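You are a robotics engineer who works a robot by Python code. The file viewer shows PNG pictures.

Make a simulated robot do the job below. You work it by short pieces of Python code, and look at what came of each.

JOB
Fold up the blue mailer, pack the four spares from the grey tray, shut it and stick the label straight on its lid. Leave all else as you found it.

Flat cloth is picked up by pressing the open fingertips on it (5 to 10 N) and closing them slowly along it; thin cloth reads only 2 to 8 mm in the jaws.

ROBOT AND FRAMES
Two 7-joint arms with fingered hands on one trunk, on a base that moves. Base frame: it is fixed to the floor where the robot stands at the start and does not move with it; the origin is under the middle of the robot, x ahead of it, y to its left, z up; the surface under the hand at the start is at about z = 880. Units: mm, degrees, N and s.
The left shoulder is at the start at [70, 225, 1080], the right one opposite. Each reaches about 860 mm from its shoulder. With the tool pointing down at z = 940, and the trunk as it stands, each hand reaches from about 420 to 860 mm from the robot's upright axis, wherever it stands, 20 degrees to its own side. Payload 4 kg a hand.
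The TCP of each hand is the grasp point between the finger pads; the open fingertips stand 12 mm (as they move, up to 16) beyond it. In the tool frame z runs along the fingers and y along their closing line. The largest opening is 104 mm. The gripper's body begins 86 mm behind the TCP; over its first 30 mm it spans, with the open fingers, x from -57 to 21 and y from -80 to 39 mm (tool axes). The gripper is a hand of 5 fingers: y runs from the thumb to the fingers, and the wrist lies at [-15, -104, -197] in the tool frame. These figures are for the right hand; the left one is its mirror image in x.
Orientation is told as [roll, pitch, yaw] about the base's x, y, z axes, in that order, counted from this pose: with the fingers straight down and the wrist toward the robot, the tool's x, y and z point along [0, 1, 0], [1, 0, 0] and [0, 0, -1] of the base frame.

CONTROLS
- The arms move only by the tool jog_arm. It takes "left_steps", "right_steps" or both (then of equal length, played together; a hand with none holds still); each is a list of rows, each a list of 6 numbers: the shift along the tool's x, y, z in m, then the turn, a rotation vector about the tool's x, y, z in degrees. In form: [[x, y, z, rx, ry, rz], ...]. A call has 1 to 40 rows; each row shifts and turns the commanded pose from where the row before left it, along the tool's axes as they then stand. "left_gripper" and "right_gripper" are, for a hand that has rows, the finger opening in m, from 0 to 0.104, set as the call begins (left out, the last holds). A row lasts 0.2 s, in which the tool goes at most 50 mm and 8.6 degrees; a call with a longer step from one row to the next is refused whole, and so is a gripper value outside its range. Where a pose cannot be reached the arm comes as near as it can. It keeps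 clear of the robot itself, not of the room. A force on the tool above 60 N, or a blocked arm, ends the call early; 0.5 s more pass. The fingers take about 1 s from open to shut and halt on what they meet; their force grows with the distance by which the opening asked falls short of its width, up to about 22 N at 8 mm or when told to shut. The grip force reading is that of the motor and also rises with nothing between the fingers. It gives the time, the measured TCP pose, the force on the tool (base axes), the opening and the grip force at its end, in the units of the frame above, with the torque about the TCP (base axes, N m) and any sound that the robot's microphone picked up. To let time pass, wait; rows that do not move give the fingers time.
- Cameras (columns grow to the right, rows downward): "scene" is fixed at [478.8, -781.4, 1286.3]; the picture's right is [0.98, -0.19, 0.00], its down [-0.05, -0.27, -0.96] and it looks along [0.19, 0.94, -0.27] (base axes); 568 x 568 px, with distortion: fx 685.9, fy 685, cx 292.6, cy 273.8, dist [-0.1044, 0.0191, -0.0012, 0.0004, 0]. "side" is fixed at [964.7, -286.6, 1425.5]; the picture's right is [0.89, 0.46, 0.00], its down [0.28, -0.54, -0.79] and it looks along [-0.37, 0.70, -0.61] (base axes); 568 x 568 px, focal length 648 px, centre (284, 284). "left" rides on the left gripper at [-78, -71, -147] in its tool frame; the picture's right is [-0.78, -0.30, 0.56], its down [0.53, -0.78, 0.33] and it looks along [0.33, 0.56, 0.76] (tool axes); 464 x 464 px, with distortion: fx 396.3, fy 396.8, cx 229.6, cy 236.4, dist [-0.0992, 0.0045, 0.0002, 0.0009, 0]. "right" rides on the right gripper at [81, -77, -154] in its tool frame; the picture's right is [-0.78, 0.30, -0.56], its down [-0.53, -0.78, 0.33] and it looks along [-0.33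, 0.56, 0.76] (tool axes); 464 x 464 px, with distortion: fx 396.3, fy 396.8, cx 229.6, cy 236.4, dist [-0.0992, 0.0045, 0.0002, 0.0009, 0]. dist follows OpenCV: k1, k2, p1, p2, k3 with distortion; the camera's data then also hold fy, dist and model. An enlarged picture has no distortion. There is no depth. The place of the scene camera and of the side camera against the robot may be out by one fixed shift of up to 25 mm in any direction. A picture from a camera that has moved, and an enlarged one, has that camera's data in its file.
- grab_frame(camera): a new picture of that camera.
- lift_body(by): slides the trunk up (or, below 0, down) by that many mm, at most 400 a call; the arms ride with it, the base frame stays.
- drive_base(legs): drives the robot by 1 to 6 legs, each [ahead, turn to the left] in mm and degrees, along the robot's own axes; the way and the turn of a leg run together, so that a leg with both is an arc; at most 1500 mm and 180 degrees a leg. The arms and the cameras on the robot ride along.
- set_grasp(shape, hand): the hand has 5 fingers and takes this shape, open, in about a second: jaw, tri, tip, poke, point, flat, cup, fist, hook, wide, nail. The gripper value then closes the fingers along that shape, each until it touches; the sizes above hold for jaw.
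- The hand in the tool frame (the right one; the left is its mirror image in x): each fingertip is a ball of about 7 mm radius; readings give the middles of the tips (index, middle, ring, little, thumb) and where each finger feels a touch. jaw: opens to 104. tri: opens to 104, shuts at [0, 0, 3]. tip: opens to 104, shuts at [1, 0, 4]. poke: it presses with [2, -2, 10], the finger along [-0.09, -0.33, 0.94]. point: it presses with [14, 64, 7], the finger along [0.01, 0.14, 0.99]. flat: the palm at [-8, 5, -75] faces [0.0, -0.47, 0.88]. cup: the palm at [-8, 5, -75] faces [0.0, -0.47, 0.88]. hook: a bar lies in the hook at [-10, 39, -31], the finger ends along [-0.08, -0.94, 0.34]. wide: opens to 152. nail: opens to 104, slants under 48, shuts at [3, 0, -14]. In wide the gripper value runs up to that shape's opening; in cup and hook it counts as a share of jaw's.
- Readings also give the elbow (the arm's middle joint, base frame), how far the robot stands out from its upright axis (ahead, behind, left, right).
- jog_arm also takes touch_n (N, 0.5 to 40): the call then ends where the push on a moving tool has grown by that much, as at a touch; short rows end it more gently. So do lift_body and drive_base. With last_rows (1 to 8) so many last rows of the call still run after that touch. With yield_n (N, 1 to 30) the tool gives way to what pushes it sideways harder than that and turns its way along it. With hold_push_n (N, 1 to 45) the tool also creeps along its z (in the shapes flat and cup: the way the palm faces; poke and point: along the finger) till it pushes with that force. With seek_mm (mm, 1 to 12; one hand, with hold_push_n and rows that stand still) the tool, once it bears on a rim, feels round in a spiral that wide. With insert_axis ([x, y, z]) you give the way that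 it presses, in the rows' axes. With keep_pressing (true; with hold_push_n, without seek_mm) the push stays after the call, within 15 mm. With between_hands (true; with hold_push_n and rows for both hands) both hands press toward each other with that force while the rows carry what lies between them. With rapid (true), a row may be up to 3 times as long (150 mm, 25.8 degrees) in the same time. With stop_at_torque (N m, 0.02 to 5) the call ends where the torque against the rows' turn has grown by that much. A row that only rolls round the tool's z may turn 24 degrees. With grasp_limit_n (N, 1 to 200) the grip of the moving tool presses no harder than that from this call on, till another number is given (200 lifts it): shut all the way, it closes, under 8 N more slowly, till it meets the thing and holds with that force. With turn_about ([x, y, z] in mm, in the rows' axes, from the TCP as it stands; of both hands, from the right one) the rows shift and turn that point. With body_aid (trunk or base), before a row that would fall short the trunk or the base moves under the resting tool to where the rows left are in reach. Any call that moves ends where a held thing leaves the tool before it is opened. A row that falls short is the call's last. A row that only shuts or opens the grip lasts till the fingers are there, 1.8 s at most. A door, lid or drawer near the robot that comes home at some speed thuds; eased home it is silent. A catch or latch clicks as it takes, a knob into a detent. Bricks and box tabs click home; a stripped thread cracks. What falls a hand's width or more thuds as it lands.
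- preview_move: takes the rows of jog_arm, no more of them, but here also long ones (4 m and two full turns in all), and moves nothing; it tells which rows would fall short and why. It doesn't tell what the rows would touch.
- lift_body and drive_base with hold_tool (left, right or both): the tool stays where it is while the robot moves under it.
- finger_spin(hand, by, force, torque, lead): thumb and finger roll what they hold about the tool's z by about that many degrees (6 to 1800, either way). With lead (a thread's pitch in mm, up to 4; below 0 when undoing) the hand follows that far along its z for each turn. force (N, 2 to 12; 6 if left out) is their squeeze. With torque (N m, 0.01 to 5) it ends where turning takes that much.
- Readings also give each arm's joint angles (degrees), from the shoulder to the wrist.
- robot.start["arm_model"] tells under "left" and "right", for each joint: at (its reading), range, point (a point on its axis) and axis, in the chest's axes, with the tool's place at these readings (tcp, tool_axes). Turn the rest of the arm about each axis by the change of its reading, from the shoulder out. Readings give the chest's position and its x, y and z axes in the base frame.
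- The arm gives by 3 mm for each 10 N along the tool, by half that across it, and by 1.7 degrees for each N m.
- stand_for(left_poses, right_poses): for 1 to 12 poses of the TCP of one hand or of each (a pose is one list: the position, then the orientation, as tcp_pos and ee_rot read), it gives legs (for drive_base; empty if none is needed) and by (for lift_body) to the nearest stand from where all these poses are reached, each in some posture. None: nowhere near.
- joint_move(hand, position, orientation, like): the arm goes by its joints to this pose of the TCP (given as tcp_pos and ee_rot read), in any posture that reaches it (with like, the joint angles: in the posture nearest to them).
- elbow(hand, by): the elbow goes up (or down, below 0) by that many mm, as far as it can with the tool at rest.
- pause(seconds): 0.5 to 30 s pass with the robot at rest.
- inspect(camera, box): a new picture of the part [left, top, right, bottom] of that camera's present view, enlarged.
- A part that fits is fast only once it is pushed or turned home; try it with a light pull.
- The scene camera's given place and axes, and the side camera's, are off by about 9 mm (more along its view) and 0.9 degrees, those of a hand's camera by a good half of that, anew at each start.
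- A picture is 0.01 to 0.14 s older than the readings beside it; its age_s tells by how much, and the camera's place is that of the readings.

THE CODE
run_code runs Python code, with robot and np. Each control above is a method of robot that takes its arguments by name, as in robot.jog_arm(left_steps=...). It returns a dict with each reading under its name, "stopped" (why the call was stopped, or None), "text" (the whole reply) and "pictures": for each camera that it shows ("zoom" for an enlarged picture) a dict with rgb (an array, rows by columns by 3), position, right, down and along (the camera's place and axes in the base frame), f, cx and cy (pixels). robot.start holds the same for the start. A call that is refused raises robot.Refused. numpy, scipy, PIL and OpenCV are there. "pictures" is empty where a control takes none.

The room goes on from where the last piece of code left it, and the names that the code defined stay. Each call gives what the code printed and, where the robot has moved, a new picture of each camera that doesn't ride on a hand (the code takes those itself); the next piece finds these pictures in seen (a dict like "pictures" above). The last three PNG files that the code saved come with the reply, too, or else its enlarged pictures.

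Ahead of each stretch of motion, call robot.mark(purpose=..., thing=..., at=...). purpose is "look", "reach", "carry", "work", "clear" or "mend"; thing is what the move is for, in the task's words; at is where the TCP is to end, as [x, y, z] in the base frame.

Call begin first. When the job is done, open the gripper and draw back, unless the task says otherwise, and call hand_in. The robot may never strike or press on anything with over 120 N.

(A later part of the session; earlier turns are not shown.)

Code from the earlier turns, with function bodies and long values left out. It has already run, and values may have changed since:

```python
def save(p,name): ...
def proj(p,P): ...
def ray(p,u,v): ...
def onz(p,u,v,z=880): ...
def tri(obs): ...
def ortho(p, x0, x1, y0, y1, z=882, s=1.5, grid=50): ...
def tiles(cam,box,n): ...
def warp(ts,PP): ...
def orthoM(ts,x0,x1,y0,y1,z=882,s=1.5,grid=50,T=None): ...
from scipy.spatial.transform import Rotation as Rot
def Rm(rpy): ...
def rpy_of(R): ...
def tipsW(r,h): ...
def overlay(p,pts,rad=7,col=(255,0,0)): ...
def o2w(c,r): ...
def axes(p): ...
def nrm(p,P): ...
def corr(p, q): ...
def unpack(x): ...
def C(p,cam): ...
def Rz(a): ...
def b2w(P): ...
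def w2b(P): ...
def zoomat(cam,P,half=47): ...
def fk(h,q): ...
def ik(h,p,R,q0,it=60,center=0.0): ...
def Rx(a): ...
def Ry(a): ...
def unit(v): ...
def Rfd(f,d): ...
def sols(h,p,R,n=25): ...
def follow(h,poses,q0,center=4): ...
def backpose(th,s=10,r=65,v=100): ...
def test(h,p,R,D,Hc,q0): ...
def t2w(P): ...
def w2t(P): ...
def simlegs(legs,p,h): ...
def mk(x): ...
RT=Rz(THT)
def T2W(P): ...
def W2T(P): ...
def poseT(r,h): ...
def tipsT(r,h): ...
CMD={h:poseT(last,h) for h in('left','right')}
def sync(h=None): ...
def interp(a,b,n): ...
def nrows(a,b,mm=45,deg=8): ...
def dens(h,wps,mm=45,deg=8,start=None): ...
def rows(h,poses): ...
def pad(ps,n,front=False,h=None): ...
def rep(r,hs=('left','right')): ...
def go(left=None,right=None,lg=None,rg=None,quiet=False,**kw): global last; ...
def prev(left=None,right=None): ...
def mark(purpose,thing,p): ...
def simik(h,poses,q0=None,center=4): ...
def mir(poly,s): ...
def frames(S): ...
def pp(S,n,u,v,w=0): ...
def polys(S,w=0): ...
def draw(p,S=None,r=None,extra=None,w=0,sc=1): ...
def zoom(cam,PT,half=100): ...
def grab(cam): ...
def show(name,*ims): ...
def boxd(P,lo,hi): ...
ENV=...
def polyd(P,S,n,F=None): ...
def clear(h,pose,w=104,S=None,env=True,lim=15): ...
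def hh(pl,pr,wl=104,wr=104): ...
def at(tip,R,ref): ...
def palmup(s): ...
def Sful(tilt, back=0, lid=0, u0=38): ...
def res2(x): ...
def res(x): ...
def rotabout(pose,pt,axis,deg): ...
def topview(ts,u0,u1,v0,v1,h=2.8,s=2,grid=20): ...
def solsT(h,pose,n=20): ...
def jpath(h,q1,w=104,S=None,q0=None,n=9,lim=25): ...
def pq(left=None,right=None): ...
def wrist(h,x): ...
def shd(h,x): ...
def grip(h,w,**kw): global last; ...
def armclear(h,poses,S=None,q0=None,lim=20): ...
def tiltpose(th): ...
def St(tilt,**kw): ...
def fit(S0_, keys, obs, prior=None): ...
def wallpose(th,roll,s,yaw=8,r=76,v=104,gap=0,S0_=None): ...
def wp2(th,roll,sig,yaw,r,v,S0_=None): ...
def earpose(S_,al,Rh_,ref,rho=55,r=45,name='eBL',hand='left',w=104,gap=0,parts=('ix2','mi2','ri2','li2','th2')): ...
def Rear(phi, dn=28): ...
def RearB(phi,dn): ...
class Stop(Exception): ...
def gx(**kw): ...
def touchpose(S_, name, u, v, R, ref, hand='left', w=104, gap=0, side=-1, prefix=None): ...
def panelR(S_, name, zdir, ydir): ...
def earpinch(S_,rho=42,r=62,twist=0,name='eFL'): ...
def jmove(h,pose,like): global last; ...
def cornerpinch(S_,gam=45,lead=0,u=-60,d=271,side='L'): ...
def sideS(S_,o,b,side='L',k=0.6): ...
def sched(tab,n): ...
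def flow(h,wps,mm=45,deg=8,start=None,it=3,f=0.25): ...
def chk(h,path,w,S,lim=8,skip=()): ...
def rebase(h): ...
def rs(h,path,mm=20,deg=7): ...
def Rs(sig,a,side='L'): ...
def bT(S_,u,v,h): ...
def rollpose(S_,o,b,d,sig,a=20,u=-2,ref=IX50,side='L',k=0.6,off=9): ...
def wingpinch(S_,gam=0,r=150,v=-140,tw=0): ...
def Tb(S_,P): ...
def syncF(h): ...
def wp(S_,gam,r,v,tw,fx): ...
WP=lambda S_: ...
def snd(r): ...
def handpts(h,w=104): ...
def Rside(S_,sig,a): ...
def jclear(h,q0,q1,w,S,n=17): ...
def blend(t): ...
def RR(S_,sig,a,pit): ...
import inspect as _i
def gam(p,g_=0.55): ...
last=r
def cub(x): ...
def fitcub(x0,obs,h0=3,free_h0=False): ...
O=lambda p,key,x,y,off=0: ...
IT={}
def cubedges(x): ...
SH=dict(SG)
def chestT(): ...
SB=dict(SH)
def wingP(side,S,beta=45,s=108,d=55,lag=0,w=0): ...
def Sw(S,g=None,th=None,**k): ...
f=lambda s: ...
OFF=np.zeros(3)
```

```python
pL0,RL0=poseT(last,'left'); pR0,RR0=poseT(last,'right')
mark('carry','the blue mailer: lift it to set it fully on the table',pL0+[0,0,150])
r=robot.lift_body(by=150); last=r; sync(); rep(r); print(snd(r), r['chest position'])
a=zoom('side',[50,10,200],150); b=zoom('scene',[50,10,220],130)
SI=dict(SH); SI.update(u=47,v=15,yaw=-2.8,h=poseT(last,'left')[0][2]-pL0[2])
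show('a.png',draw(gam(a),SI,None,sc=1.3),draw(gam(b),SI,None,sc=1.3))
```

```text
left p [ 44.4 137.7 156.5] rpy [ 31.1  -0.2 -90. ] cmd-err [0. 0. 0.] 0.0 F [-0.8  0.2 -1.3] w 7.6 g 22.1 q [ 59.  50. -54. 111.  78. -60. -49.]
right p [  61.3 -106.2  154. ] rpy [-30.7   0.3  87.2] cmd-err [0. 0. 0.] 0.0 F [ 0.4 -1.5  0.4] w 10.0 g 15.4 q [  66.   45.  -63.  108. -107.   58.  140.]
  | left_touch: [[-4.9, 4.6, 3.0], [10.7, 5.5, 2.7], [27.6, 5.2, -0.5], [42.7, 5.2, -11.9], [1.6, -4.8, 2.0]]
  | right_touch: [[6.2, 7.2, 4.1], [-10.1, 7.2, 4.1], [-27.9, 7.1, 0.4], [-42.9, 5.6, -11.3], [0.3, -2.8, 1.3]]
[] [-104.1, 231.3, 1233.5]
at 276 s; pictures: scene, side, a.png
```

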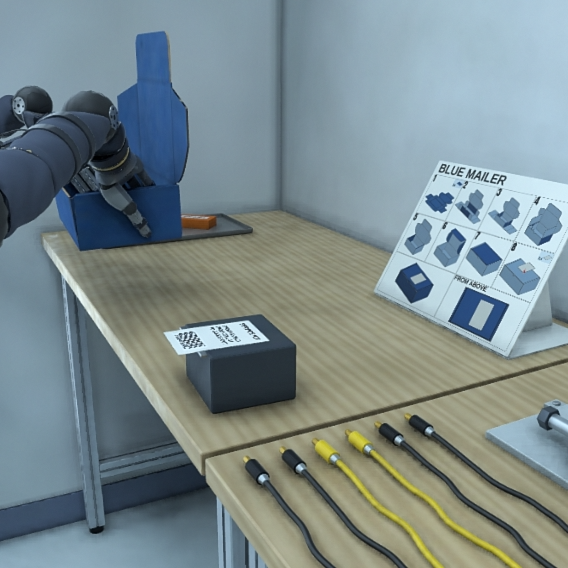

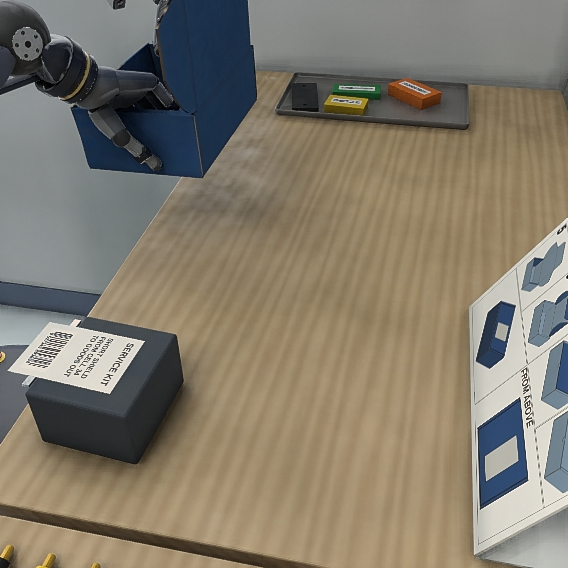

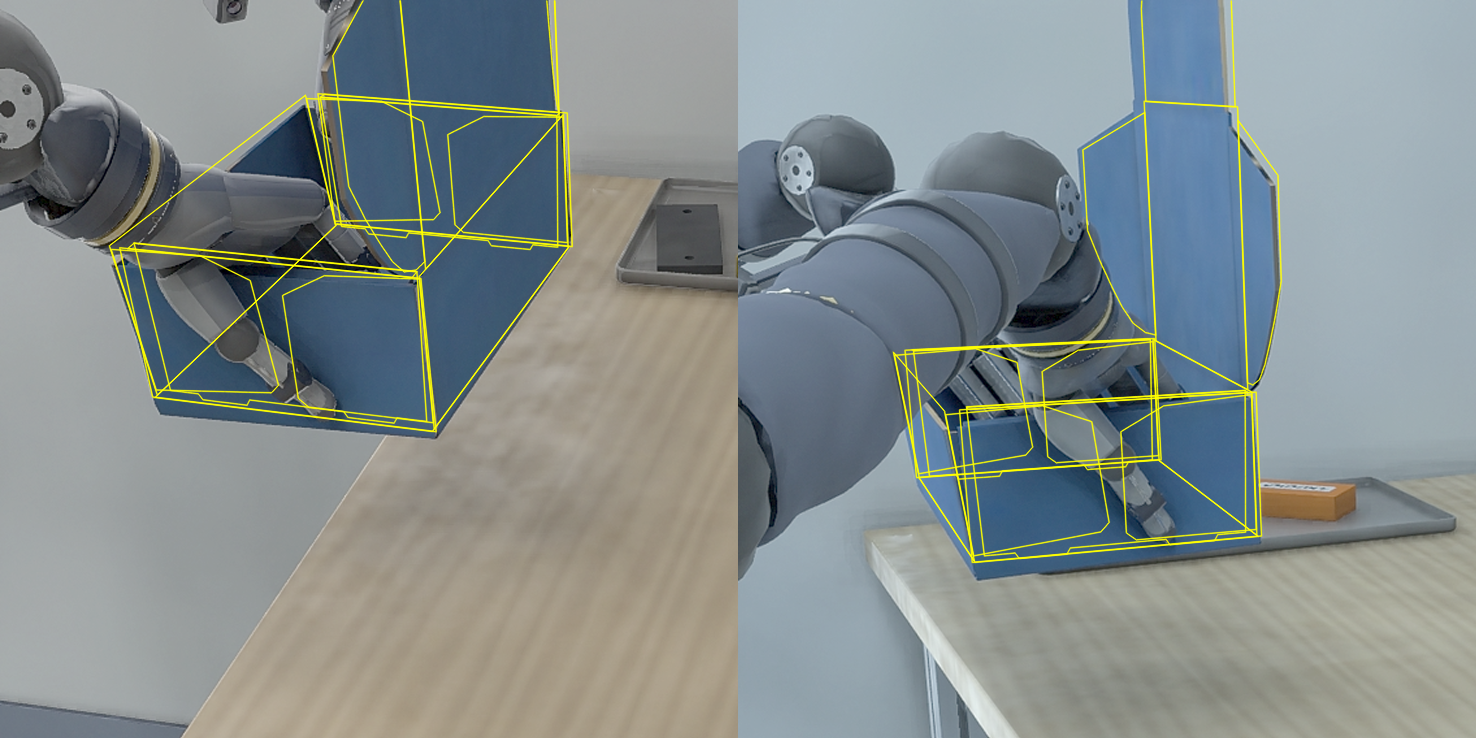

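```python
mark('carry','the blue mailer: onto the table, within reach of the grey tray',poseT(last,'left')[0]+[170,0,0])
r=robot.drive_base(legs=[[170,0]]); last=r; sync(); rep(r); print(snd(r), r['robot x, y, heading'], chestT()[0].round(1), r['stands out'])
a=zoom('side',[217,10,200],170); b=zoom('scene',[217,10,220],130)
d_=poseT(last,'left')[0]-pL0
SI.update(u=47+d_[0],v=15+d_[1],h=d_[2]-3,pitch=-2,roll=1.2)
show('a.png',draw(gam(a),SI,None,sc=1.5),draw(gam(b),SI,None,sc=1.5))
```

```text
left p [215.1 135.  155. ] rpy [ 30.8  -0.9 -90.1] cmd-err [0. 0. 0.] 0.0 F [-0.4  0.6  0. ] w 7.8 g 22.1 q [ 59.  50. -54. 110.  79. -60. -49.]
right p [ 230.6 -106.5  154.2] rpy [-30.6   0.3  87.2] cmd-err [0. 0. 0.] 0.0 F [ 0.6 -0.8 -0.2] w 10.0 g 15.8 q [  67.   45.  -63.  108. -107.   58.  140.]
  | left_touch: [[-5.6, 4.0, 3.7], [10.7, 5.5, 2.1], [27.7, 6.1, 0.4], [42.4, 7.5, -11.7], [1.8, -4.7, 1.9]]
  | right_touch: [[5.7, 6.1, 4.4], [-9.7, 7.6, 4.0], [-27.3, 6.2, 0.1], [-41.8, 6.2, -12.1], [0.1, -3.2, 1.2]]
[] [57.0, 281.3, 15.9] [-341.2   -1.   351.8] [615.0, 270.0, 548.0, 522.0]
at 278 s; pictures: scene, side, a.png
```

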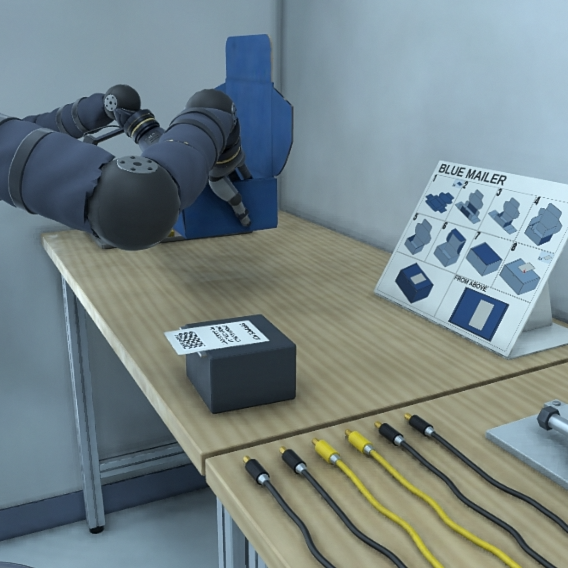

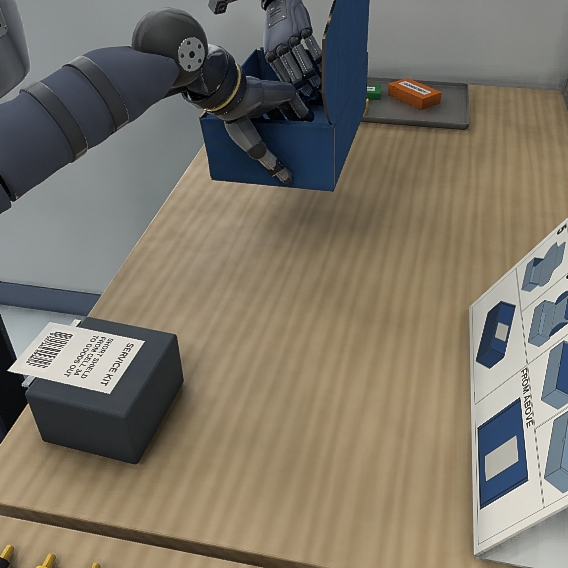

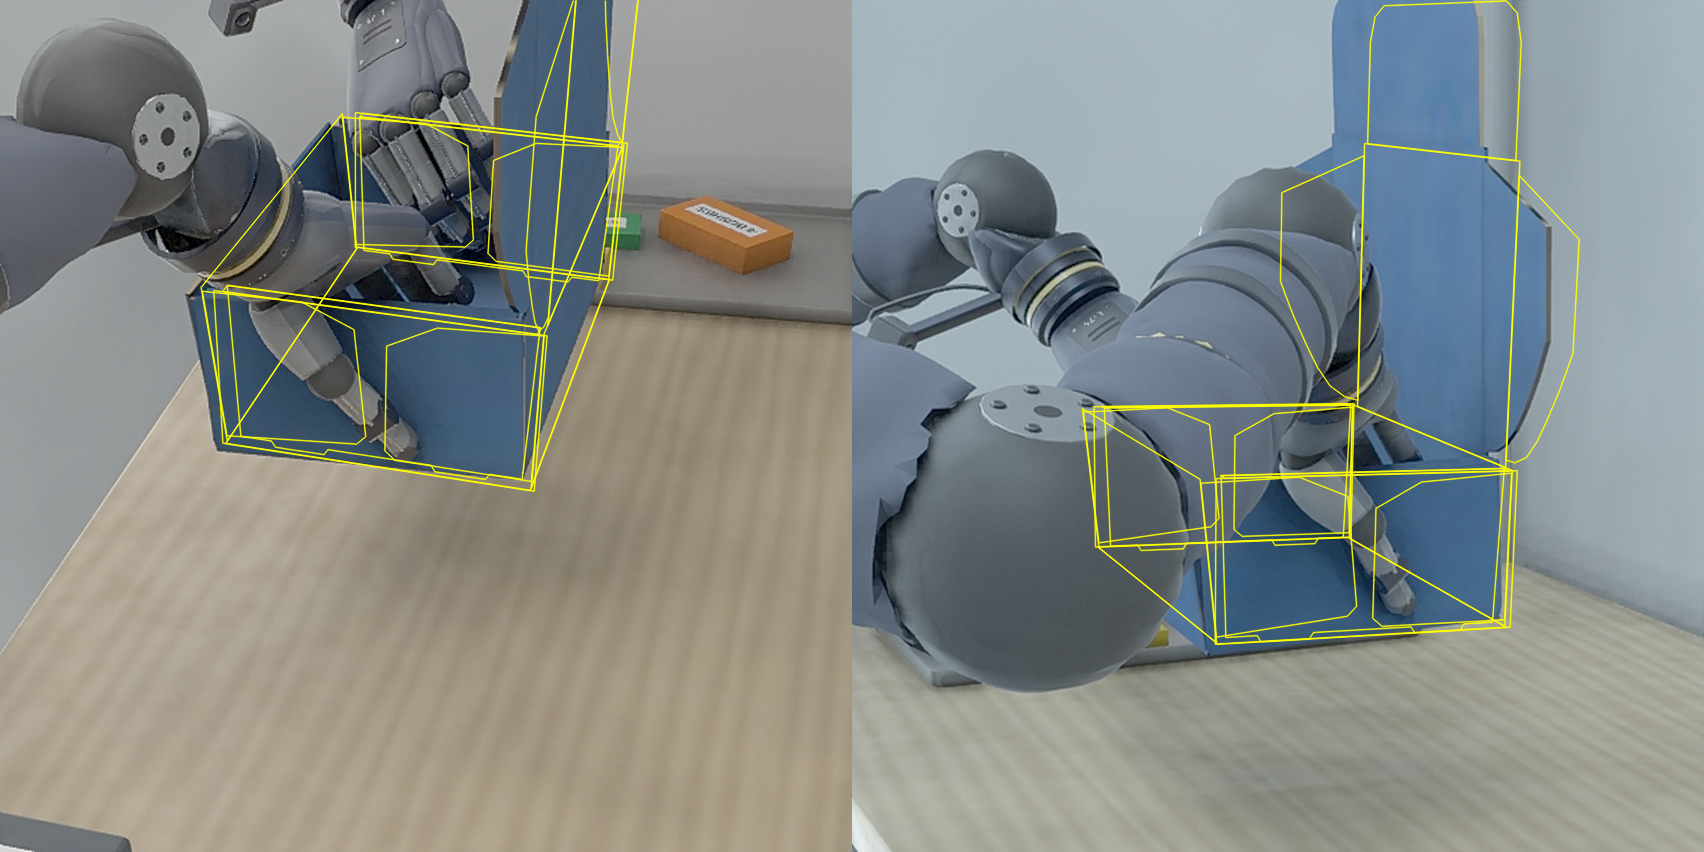

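```python
k=1.5
obs=[(a,'outR',-79.9,-121.9,218/k,450/k),(a,'outR',79.9,-121.9,523/k,479/k),(a,'outR',79.9,-204.5,526/k,335/k),(b,'outR',-79.9,-121.9,(1210-852)/k,655/k),(b,'outR',79.9,-121.9,(1508-852)/k,620/k),
 (b,'lid',313.9,-110.9,(1486-852)/k,150/k),(b,'wR',281.3,-184.4,(1548-852)/k,226/k),(b,'lid',313.9,110.9,(1334-852)/k,132/k),(a,'front',-160.9,119.4,330/k,122/k),(a,'front',-160.9,-119.4,187/k,295/k)]
SI=fit(SI,['u','v','h','yaw','pitch','roll','front'],obs)
show('a.png',draw(gam(a),SI,None,sc=1.5),draw(gam(b),SI,None,sc=1.5))
```

```text
{'u': 216.0, 'v': 10.9, 'h': 135.4, 'yaw': -3.0, 'pitch': 1.6, 'roll': 1.3, 'front': 85.0} res 4.8
at 278 s; pictures: a.png
```

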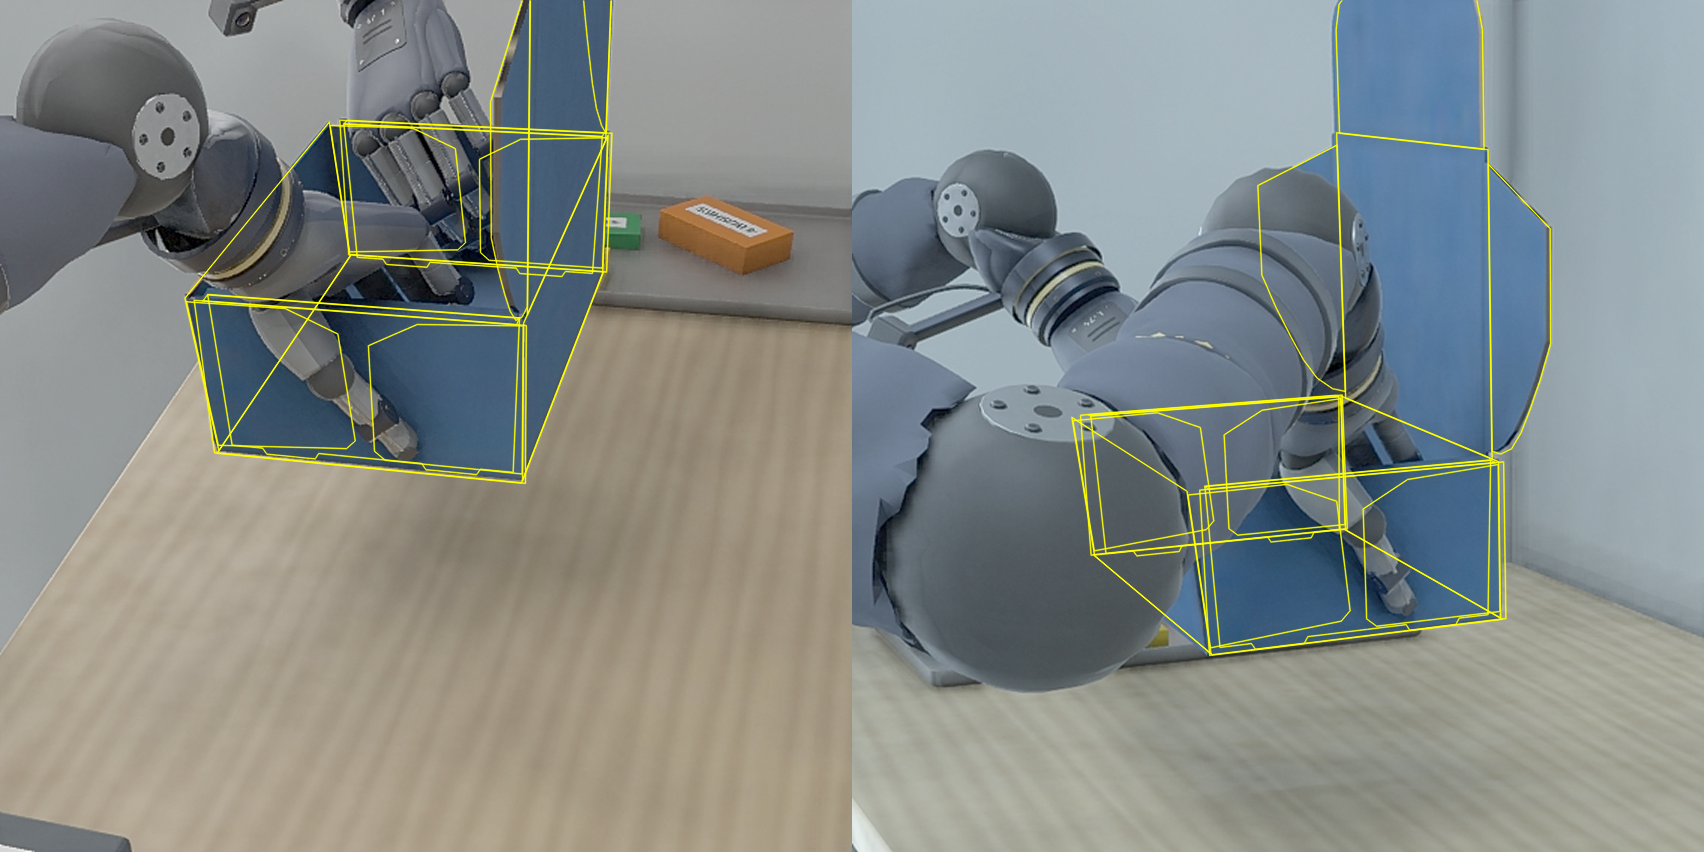

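```python
def wingO(side,S,beta=60,s=108,d=50,lead=0,w=0):
    n='w'+side; sg=1 if side=='L' else -1; R,t=frames(S)[n]
    es,ed,nn=R@[1,0,0],R@[0,sg,0],R@[0,0,1]
    z=-(np.cos(np.radians(beta))*ed+np.sin(np.radians(beta))*es); y=nn; x=np.cross(y,z)
    Rh=Rot.from_rotvec(es*np.radians(lead*sg)).as_matrix()@np.c_[x,y,z]
    return (pp(S,n,160.4+s,sg*(110.94+d),w),Rh)
SB.update(u=205,v=0)
for off in([0,0,0],[-140,0,0],[0,0,150],[-70,0,100]):
    OFF=np.array(off); print('off',off)
    for (g,th,lead,beta) in[(0,0,25,60),(20,0,20,60),(55,0,10,60),(92,0,0,60),(92,25,0,60),(92,50,0,60)]:
        x=wingO('L',Sw(SB,g,th),beta,lead=lead)
        print(g,th,x[0].round(),rpy_of(x[1]).round(),shd('left',x),f(solsT('left',x,14)))
OFF=np.zeros(3)
```

```text
off [0, 0, 0]
0 0 [283. 161. 192.] [  30.   -0. -155.] 615 [([98, 24, -109, 40, -29, 99, 31], 16, [37, 340, 388]), ([90, 25, -84, 40, -49, 104, 37], 11, [37, 344, 352])]
20 0 [266. 158. 192.] [  30.    0. -140.] 565 [([95, 37, -95, 63, -40, 83, 52], 32, [3, 408, 371]), ([83, 36, -71, 63, 124, -91, -121], 24, [5, 403, 322])]
55 0 [242. 140. 192.] [  30.    0. -115.] 482 [([86, 49, -81, 90, -61, 62, 89], 53, [-37, 457, 338]), ([83, 48, -77, 90, 117, -63, -90], 47, [-37, 456, 329])]
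92 0 [233. 109. 192.] [ 30.   0. -88.] 415 [([52, 31, -32, 107, 66, -82, -49], 33, [-35, 385, 185]), ([78, 48, -71, 107, -97, 56, 139], 33, [-38, 455, 308])]
92 25 [192. 109. 161.] [ 55.  -1. -88.] 314 [([42, 51, -48, 129, -139, 50, 142], 15, [-113, 469, 196]), ([28, 38, -29, 129, 43, -61, -53], 15, [-131, 418, 124])]
92 50 [168. 109. 115.] [ 80.  -2. -89.] 311 [([-9, 0, -2, 129, -134, 50, 58], 15, [-304, 221, 23]), ([29, 56, -63, 129, -29, -30, -2], 15, [-166, 487, 182])]
off [-140, 0, 0]
0 0 [283. 161. 192.] [  30.   -0. -155.] 754 []
20 0 [266. 158. 192.] [  30.    0. -140.] 705 []
55 0 [242. 140. 192.] [  30.    0. -115.] 621 [([96, 21, -103, 36, -34, 73, 61], 34, [-97, 325, 377]), ([80, 18, -48, 36, 95, -86, -111], 29, [-94, 309, 310])]
92 0 [233. 109. 192.] [ 30.   0. -88.] 555 [([92, 31, -90, 67, -72, 48, 111], 54, [-118, 377, 360]), ([89, 31, -84, 67, 104, -51, -68], 54, [-118, 377, 348])]
92 25 [192. 109. 161.] [ 55.  -1. -88.] 452 [([61, 41, -61, 98, 58, -38, -54], 46, [-180, 428, 232]), ([104, 41, -122, 98, 29, -11, 8], 25, [-154, 425, 405])]
92 50 [168. 109. 115.] [ 80.  -2. -89.] 430 [([61, 48, -86, 103, -36, -21, 24], 41, [-204, 454, 236]), ([37, 42, -54, 103, 6, -16, -35], 41, [-245, 430, 154])]
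off [0, 0, 150]
0 0 [283. 161. 192.] [  30.   -0. -155.] 628 [([75, 20, -80, 30, 121, -99, -156], 16, [37, 316, 425]), ([68, 16, -46, 30, 90, -107, -153], 8, [32, 300, 393])]
20 0 [266. 158. 192.] [  30.    0. -140.] 580 [([85, 34, -107, 57, -34, 72, 37], 40, [14, 389, 470]), ([74, 34, -83, 57, -53, 79, 44], 36, [2, 393, 424])]
55 0 [242. 140. 192.] [  30.    0. -115.] 499 [([72, 46, -86, 85, -62, 50, 76], 59, [-39, 448, 428]), ([56, 43, -61, 85, -78, 62, 81], 53, [-55, 435, 367])]
92 0 [233. 109. 192.] [ 30.   0. -88.] 435 [([32, 28, -30, 102, 56, -70, -62], 42, [-100, 367, 257]), ([47, 41, -55, 102, 66, -53, -51], 42, [-74, 429, 333])]
92 25 [192. 109. 161.] [ 55.  -1. -88.] 376 [([23, 46, -50, 115, 26, -31, -44], 29, [-165, 448, 283]), ([7, 30, -26, 115, 38, -43, -74], 29, [-216, 379, 215])]
92 50 [168. 109. 115.] [ 80.  -2. -89.] 420 [([-5, 31, -33, 105, 21, -1, -81], 39, [-277, 386, 214]), ([41, 49, -97, 105, 106, 40, -135], 37, [-118, 458, 325])]
off [-70, 0, 100]
0 0 [283. 161. 192.] [  30.   -0. -155.] 689 []
20 0 [266. 158. 192.] [  30.    0. -140.] 640 [([86, 0, 115, 14, 107, 103, 18], 12, [-12, 242, 417]), ([79, 12, -60, 14, 105, -99, -148], 12, [-18, 274, 401])]
55 0 [242. 140. 192.] [  30.    0. -115.] 557 [([84, 37, -95, 66, -48, 56, 68], 52, [-66, 406, 421]), ([80, 37, -86, 67, 125, -59, -109], 39, [-69, 406, 403])]
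92 0 [233. 109. 192.] [ 30.   0. -88.] 492 [([58, 35, -55, 87, 74, -57, -59], 57, [-97, 399, 313]), ([46, 24, -32, 87, -119, 72, 114], 43, [-108, 348, 252])]
92 25 [192. 109. 161.] [ 55.  -1. -88.] 412 [([51, 48, -71, 107, 34, -27, -33], 37, [-153, 456, 310]), ([73, 49, -98, 107, 13, -21, 0], 37, [-122, 461, 380])]
92 50 [168. 109. 115.] [ 80.  -2. -89.] 429 [([22, 42, -55, 103, -51, -13, 12], 41, [-235, 433, 218]), ([14, 37, -43, 103, -16, -8, -31], 41, [-262, 410, 190])]
at 278 s; pictures: none, as the robot has not moved
```

```python
OFF=np.zeros(3)
def basepose(S): R,t=frames(S)['base']; return R,t
def carry(S0,S1,pose):
    R0,t0=basepose(S0); R1,t1=basepose(S1); D=R1@R0.T
    return (D@(pose[0]-t0)+t1,D@pose[1])
SB=dict(SI); SB.update(u=205,v=0,yaw=0,pitch=0,roll=0,h=0,flap=0,lid=0,back=90,front=84.5)
Ls=[];Rs_=[]
for t,hh_ in[(0.2,115),(0.45,82),(0.7,50),(0.9,24),(1,9),(1,2),(1,-2)]:
    S=dict(SI); S.update({k_:SI[k_]*(1-t)+SB[k_]*t for k_ in('u','v','yaw','pitch','roll')}); S['h']=hh_
    Ls.append(carry(SI,S,CMD['left'])); Rs_.append(carry(SI,S,CMD['right']))
print(Ls[-1][0],Rs_[-1][0],pq(left=Ls,right=Rs_),armclear('right',Rs_,None,lim=90))
mark('carry','the blue mailer: set it down on the table',Ls[-1][0])
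r=go(left=Ls,right=Rs_); print(snd(r),W2T(r['right_elbow']).round(),W2T(r['left_elbow']).round())
a=zoom('side',[205,0,130],190); b=zoom('scene',[205,0,150],130)
show('a.png',draw(gam(a),SB,None,sc=1.5),draw(gam(b),SB,None,sc=1.5))
```

```text
[198.2 124.3  14.9] [ 226.1 -116.    18.8] every row is in reach {'disp': (72, 6), 'label': (70, 6)}
left p [196.2 126.3  18.5] rpy [ 29.2  -2.1 -87.3] cmd-err [-2.1  1.9  3.6] 0.2 F [ 0.8 -1.1  2.3] w 7.9 g 21.9 q [ 44.  48. -59. 107.  66. -45. -49.]
right p [ 221.8 -116.3   20.7] rpy [-28.8   1.6  90. ] cmd-err [-4.3 -0.3  1.9] 0.2 F [0.7 1.1 1. ] w 9.1 g 22.1 q [  54.   44.  -69.  100. -110.   46.  129.]
  | left_touch: [[-6.0, 4.4, 2.9], [12.2, 5.2, 1.1], [28.0, 5.9, -0.3], [43.0, 7.4, -11.3], [2.2, -4.8, 1.6]]
  | right_touch: [[6.9, 7.6, 4.2], [-12.0, 5.8, 3.5], [-26.6, 6.3, -1.0], [-42.6, 4.8, -11.6], [0.6, -2.9, 1.5]]
  | left joints allow a turn about the tool's z of: [210.0, -110.0]
  | right joints allow a turn about the tool's z of: [50.0, -250.0]
[] [ -69. -445.  214.] [-107.  457.  194.]
at 280 s; pictures: scene, side, a.png
```

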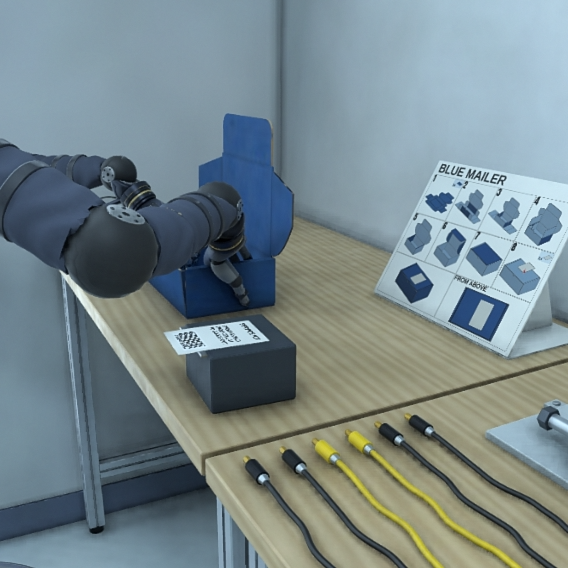

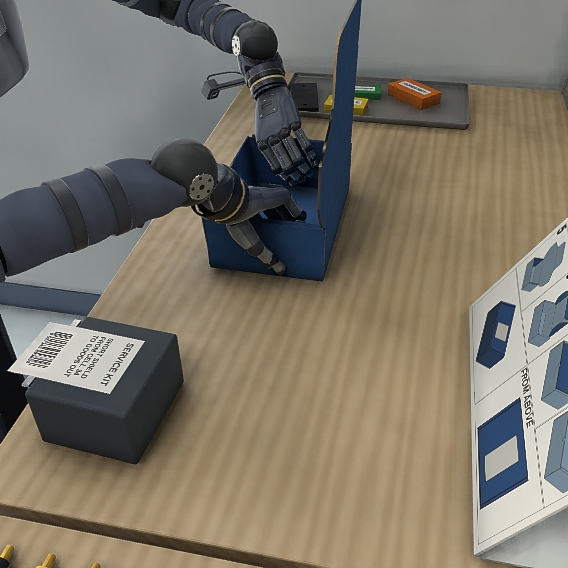

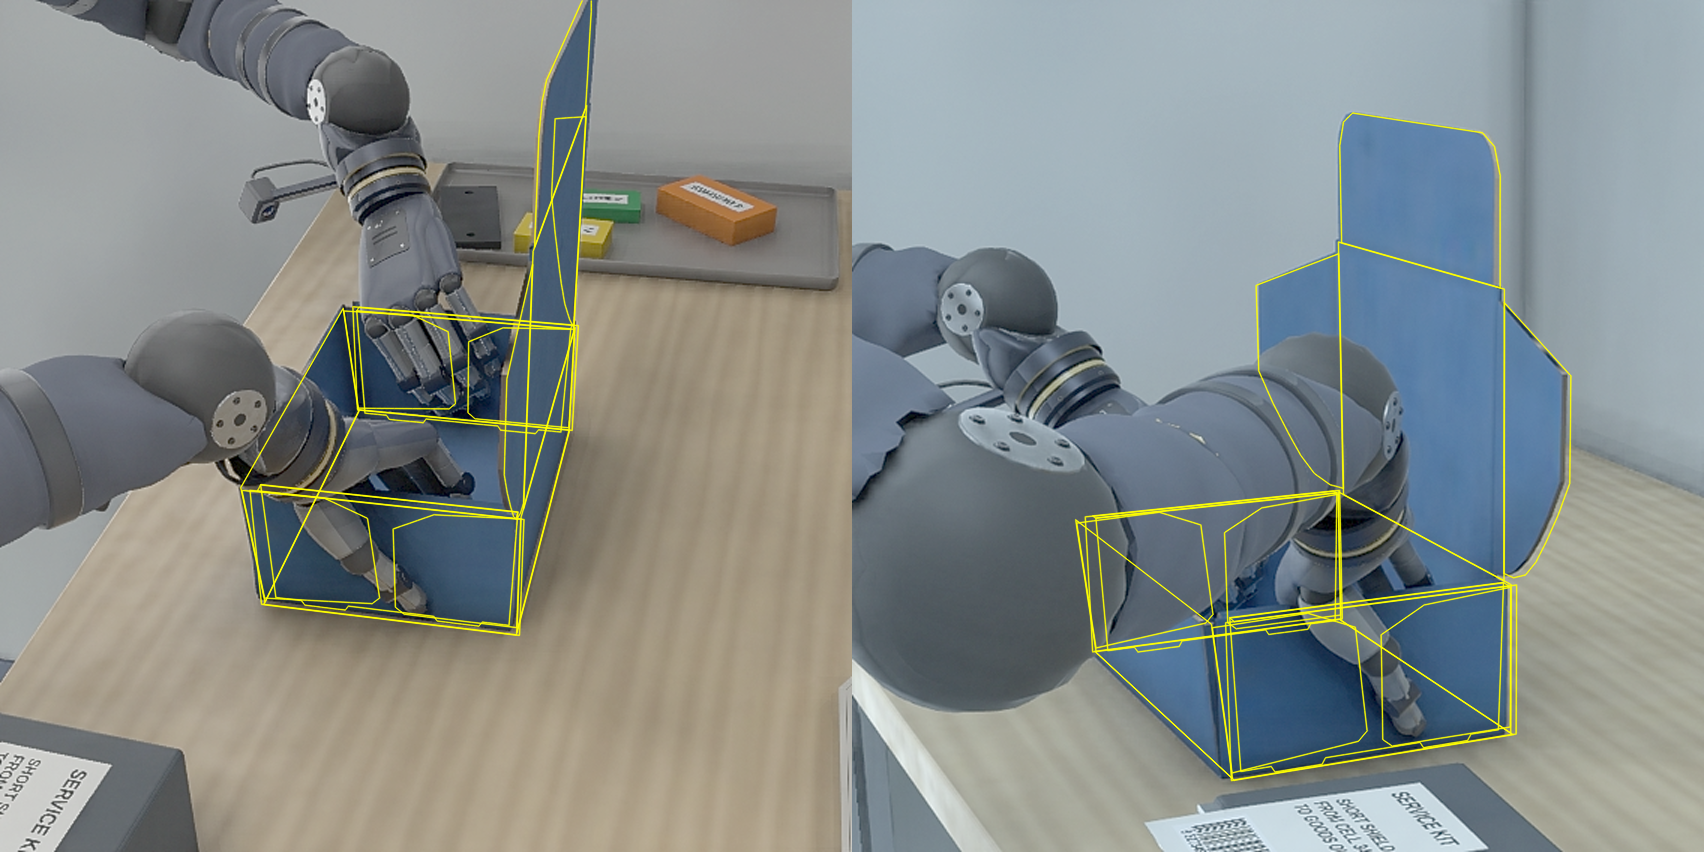

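```python
SB.update(u=203,v=1,yaw=-0.5)
ENV['tray']=([101,394,0],[473,594,3])
ENV['rimF']=([100,394,0],[106,594,14]); ENV['rimB']=([468,394,0],[474,594,14]); ENV['rimRt']=([101,392,0],[473,399,14]); ENV['rimLf']=([101,589,0],[473,595,14])
def cubd(P,x):
    u,v,yaw,L,W,H,h0=x; Q=(P-[u,v,h0+H/2])@Rz(yaw); q=np.abs(Q)-[L/2,W/2,H/2]
    return np.linalg.norm(np.maximum(q,0),axis=1)+np.minimum(q.max(1),0)
def clr(h,pose,w,S,lim=8,items=None):
    out=clear(h,pose,w,S,lim=lim); P,r,N=handpts(h,w); P=P@pose[1].T+pose[0]
    for n,x in (IT if items is None else items).items():
        d=cubd(P,x)-r; i=d.argmin()
        if d[i]<lim: out[n]=(round(float(d[i])),N[i])
    return out
def worst(h,path,w,S,lim=25,items=None):
    W={}
    for i,x in enumerate(path):
        for k_,v in clr(h,x,w,S,lim,items).items():
            if v[0]<W.get(k_,(999,))[0]: W[k_]=(v[0],v[1],i)
    return W
sync()
pl,Rl=CMD['left']; pr,Rr=CMD['right']
Ry_=Rm([0,0,-4.6]); 
PL=[(pl,Rl)]*2+flow('left',[(pl+[-12,0,105],Rl),([200,260,135],Rm([12,0,-40])),([232,437,120],Ry_),([236,437,75],Ry_)],45,8.3)
PR=[(pr,Rr)]*2+flow('right',[(pr+[-14,0,105],Rr),([190,-250,165],Rm([-30,0,100]))],32,8)
print(len(PL),len(PR)); print(worst('left',PL[2:],92,SB),worst('right',PR[2:],50,SB))
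simik('left',PL); simik('right',PR); print(armclear('left',PL,SB,lim=60),armclear('right',PR,SB,lim=60)); print(pq(left=PL,right=PR))
for hh_ in(17,19): print(hh_,clr('left',(np.array([236,435,hh_]),Ry_),92,None,lim=10))
```

```text
15 10
{'eFL': (21, 'ix0', 0), 'outL': (23, 'ix0', 0), 'rimL': (17, 'ix0', 0), 'inL': (17, 'ix0', 0), 'wL': (1, 'li2', 4)} {'back': (24, 'li2', 0), 'lid': (24, 'li2', 0), 'eFR': (23, 'ix0', 0), 'eBR': (22, 'th2', 0), 'outR': (19, 'th0', 0), 'rimR': (16, 'ix2', 2), 'inR': (16, 'ix2', 2)}
left ik maxerr 0.0 min margin 27 end q [ 44.  69. -44.  91.  67. -56.  13.] min elbow h 193
right ik maxerr 0.0 min margin 35 end q [ 58.  65. -52. 105. -74.  63. 100.] min elbow h 209
{'wall': (57, 13)} {}
every row is in reach
17 {'table': (6, 'mi2'), 'tray': (2, 'mi2'), 'plate': (-2, 'th2'), 'yellow': (1, 'ix1')}
19 {'table': (8, 'mi2'), 'tray': (4, 'mi2'), 'plate': (0, 'th2'), 'yellow': (2, 'ix2')}
at 280 s; pictures: scene, side
```

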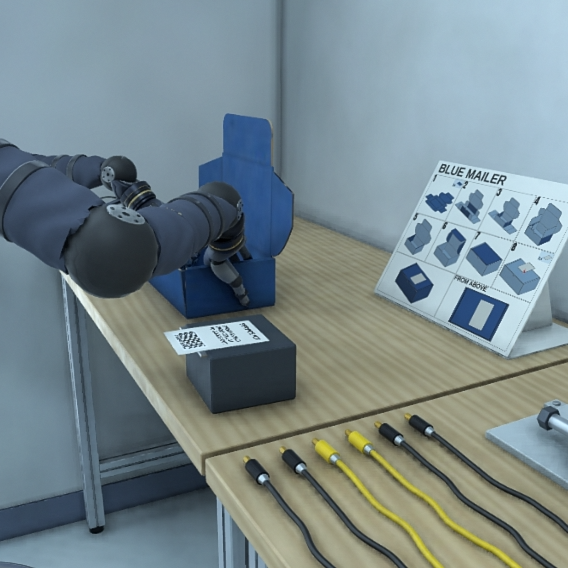

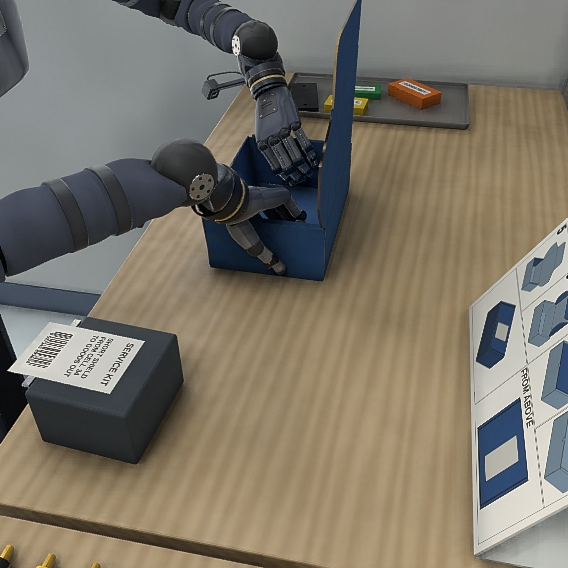

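```python
def itpose(n,dx=0,dy=0,h=13,dyaw=0):
    u,v,yaw=IT[n][:3]; R=Rm([0,0,yaw+dyaw]); return (np.array([u,v,h])+R@[dx,dy,0],R)
for dx in(-10,-15,-20,-25):
    for w in(62,66):
        print(dx,w,clr('left',itpose('plate',dx,0,14),w,None,lim=8))
P,r,N=handpts('left',64); print([(n,p.round().tolist(),rr) for n,p,rr in zip(N,P,r) if n[:2] in('th','ix')][:30])
Rp=Rm([0,0,11.5]); hp=itpose('plate',-15,0,70)
PL=[(pl,Rl)]*2+flow('left',[(pl+[-30,0,110],Rl),([150,260,140],Rm([12,0,-35])),(hp[0]+[0,0,55],Rp),hp],45,8.3)
print(len(PL),worst('left',PL[2:],66,SB)); simik('left',PL); print(armclear('left',PL,SB,lim=80)); print(pq(left=PL,right=PR))
```

```text
-10 62 {'table': (2, 'mi2'), 'tray': (0, 'mi2'), 'rimF': (-6, 'th2'), 'plate': (3, 'ix2'), 'green': (7, 'mi1')}
-10 66 {'table': (2, 'mi2'), 'tray': (0, 'mi2'), 'rimF': (-8, 'th2'), 'plate': (5, 'ix2'), 'green': (6, 'mi2')}
-15 62 {'table': (2, 'mi2'), 'tray': (0, 'mi2'), 'rimF': (-5, 'th2'), 'plate': (3, 'ix2'), 'yellow': (7, 'ix2')}
-15 66 {'table': (2, 'mi2'), 'tray': (0, 'mi2'), 'rimF': (-7, 'th2'), 'plate': (5, 'ix2'), 'green': (8, 'mi2'), 'yellow': (6, 'ix2')}
-20 62 {'table': (2, 'mi2'), 'tray': (0, 'mi2'), 'rimF': (-4, 'th2'), 'plate': (3, 'ix2'), 'yellow': (6, 'ix2')}
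-20 66 {'table': (2, 'mi2'), 'tray': (0, 'mi2'), 'rimF': (-6, 'th2'), 'plate': (5, 'ix2'), 'green': (8, 'ri2'), 'yellow': (4, 'ix2')}
-25 62 {'table': (2, 'mi2'), 'tray': (0, 'mi2'), 'rimF': (-3, 'th2'), 'plate': (3, 'ix2'), 'yellow': (4, 'ix2')}
-25 66 {'table': (2, 'mi2'), 'tray': (0, 'mi2'), 'rimF': (-5, 'th2'), 'plate': (5, 'ix2'), 'green': (7, 'ri2'), 'yellow': (3, 'ix2')}
[('ix0', [-14.0, 23.0, -75.0], np.float64(10.0)), ('ix0', [-13.0, 25.0, -68.0], np.float64(9.833333333333334)), ('ix0', [-13.0, 27.0, -61.0], np.float64(9.666666666666668)), ('ix0', [-12.0, 29.0, -53.0], np.float64(9.5)), ('ix0', [-11.0, 31.0, -46.0], np.float64(9.333333333333334)), ('ix0', [-11.0, 33.0, -39.0], np.float64(9.166666666666666)), ('ix0', [-10.0, 35.0, -32.0], np.float64(9.0)), ('ix1', [-9.0, 36.0, -24.0], np.float64(8.666666666666668)), ('ix1', [-8.0, 36.0, -17.0], np.float64(8.333333333333334)), ('ix1', [-7.0, 37.0, -9.0], np.float64(8.0)), ('ix2', [-6.0, 38.0, -3.0], np.float64(7.75)), ('ix2', [-6.0, 38.0, 3.0], np.float64(7.5)), ('th0', [-3.0, -39.0, -93.0], np.float64(17.0)), ('th0', [-2.0, -39.0, -85.0], np.float64(16.333333333333336)), ('th0', [-2.0, -40.0, -77.0], np.float64(15.666666666666668)), ('th0', [-2.0, -40.0, -69.0], np.float64(15.0)), ('th0', [-1.0, -40.0, -61.0], np.float64(14.333333333333332)), ('th0', [-1.0, -41.0, -53.0], np.float64(13.666666666666668)), ('th0', [-0.0, -41.0, -45.0], np.float64(13.0)), ('th1', [-0.0, -41.0, -37.0], np.float64(12.0)), ('th1', [-0.0, -41.0, -29.0], np.float64(11.0)), ('th1', [-0.0, -42.0, -21.0], np.float64(10.0)), ('th1', [-0.0, -42.0, -14.0], np.float64(9.0)), ('th2', [-0.0, -41.0, -6.0], np.float64(8.25)), ('th2', [-0.0, -40.0, 2.0], np.float64(7.5))]
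17 {'eFL': (18, 'ix0', 0), 'outL': (20, 'ix0', 0), 'rimL': (14, 'ix0', 0), 'inL': (14, 'ix0', 0)}
left ik maxerr 0.0 min margin 19 end q [ 33.  88. -47. 109.  58. -48.  45.] min elbow h 193
{'wall': (33, 15)}
every row is in reach
at 280 s; pictures: scene, side
```

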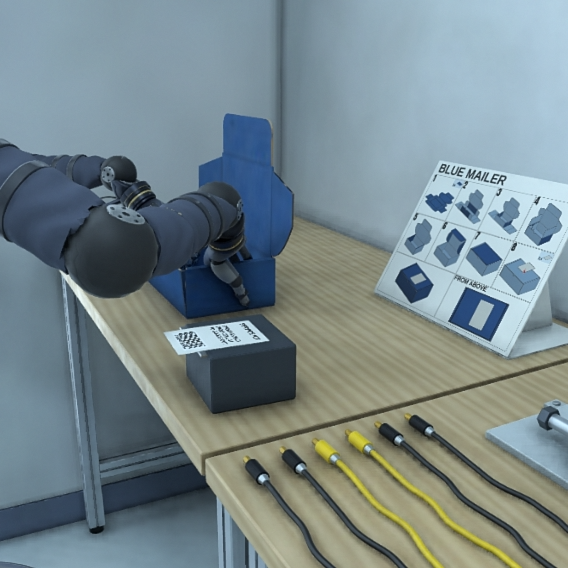

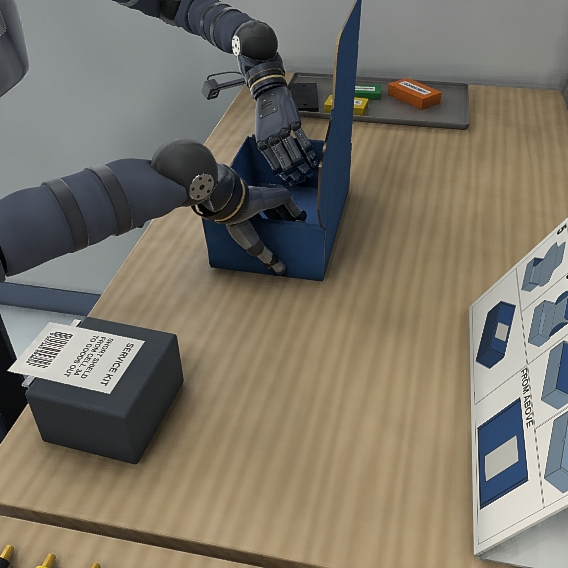

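```python
hy=itpose('yellow',-3,0,70)
PL=[(pl,Rl)]*2+flow('left',[(pl+[-30,0,110],Rl),([165,260,140],Rm([12,0,-42])),(hy[0]+[-5,0,55],hy[1]),hy],45,8.3)
print(len(PL),worst('left',PL[2:],93,SB),pq(left=PL,right=PR))
mark('reach','the yellow spare (2 clips) in the grey tray',hy[0])
r=go(left=PL,right=PR,lg=93,rg=50); print(snd(r))
c=grab('left'); E=sum([cubedges(x) for x in IT.values()],[])
a=zoom('side',[205,0,60],120); d=grab('right')
show('a.png',draw(gam(c),None,last,extra=E,sc=2.2)); show('b.png',draw(gam(a),SB,None,sc=1.5),draw(gam(d),None,None,sc=1.8))
```

```text
15 {'eFL': (21, 'ix0', 0), 'outL': (23, 'ix0', 0), 'rimL': (17, 'ix0', 0), 'inL': (17, 'ix0', 0)} every row is in reach
left p [233.4 435.3  67.2] rpy [ 0.1  0.  -4.4] cmd-err [-2.5  1.3 -2.8] 0.2 F [-0.3 -0.1 -0.8] w 92.8 g 0.1 q [ 42.  69. -44.  91.  66. -55.  14.]
right p [ 189.3 -251.4  163.6] rpy [-30.2  -0.1  99.9] cmd-err [-0.7 -1.4 -1.4] 0.3 F [0.7 0.4 0.5] w 48.9 g 0.1 q [ 59.  66. -53. 105. -74.  62.  99.]
  | left joints allow a turn about the tool's z of: [100.0, -170.0]
  | right joints allow a turn about the tool's z of: [40.0, -230.0]
[]
at 286 s; pictures: scene, side, a.png, b.png
```

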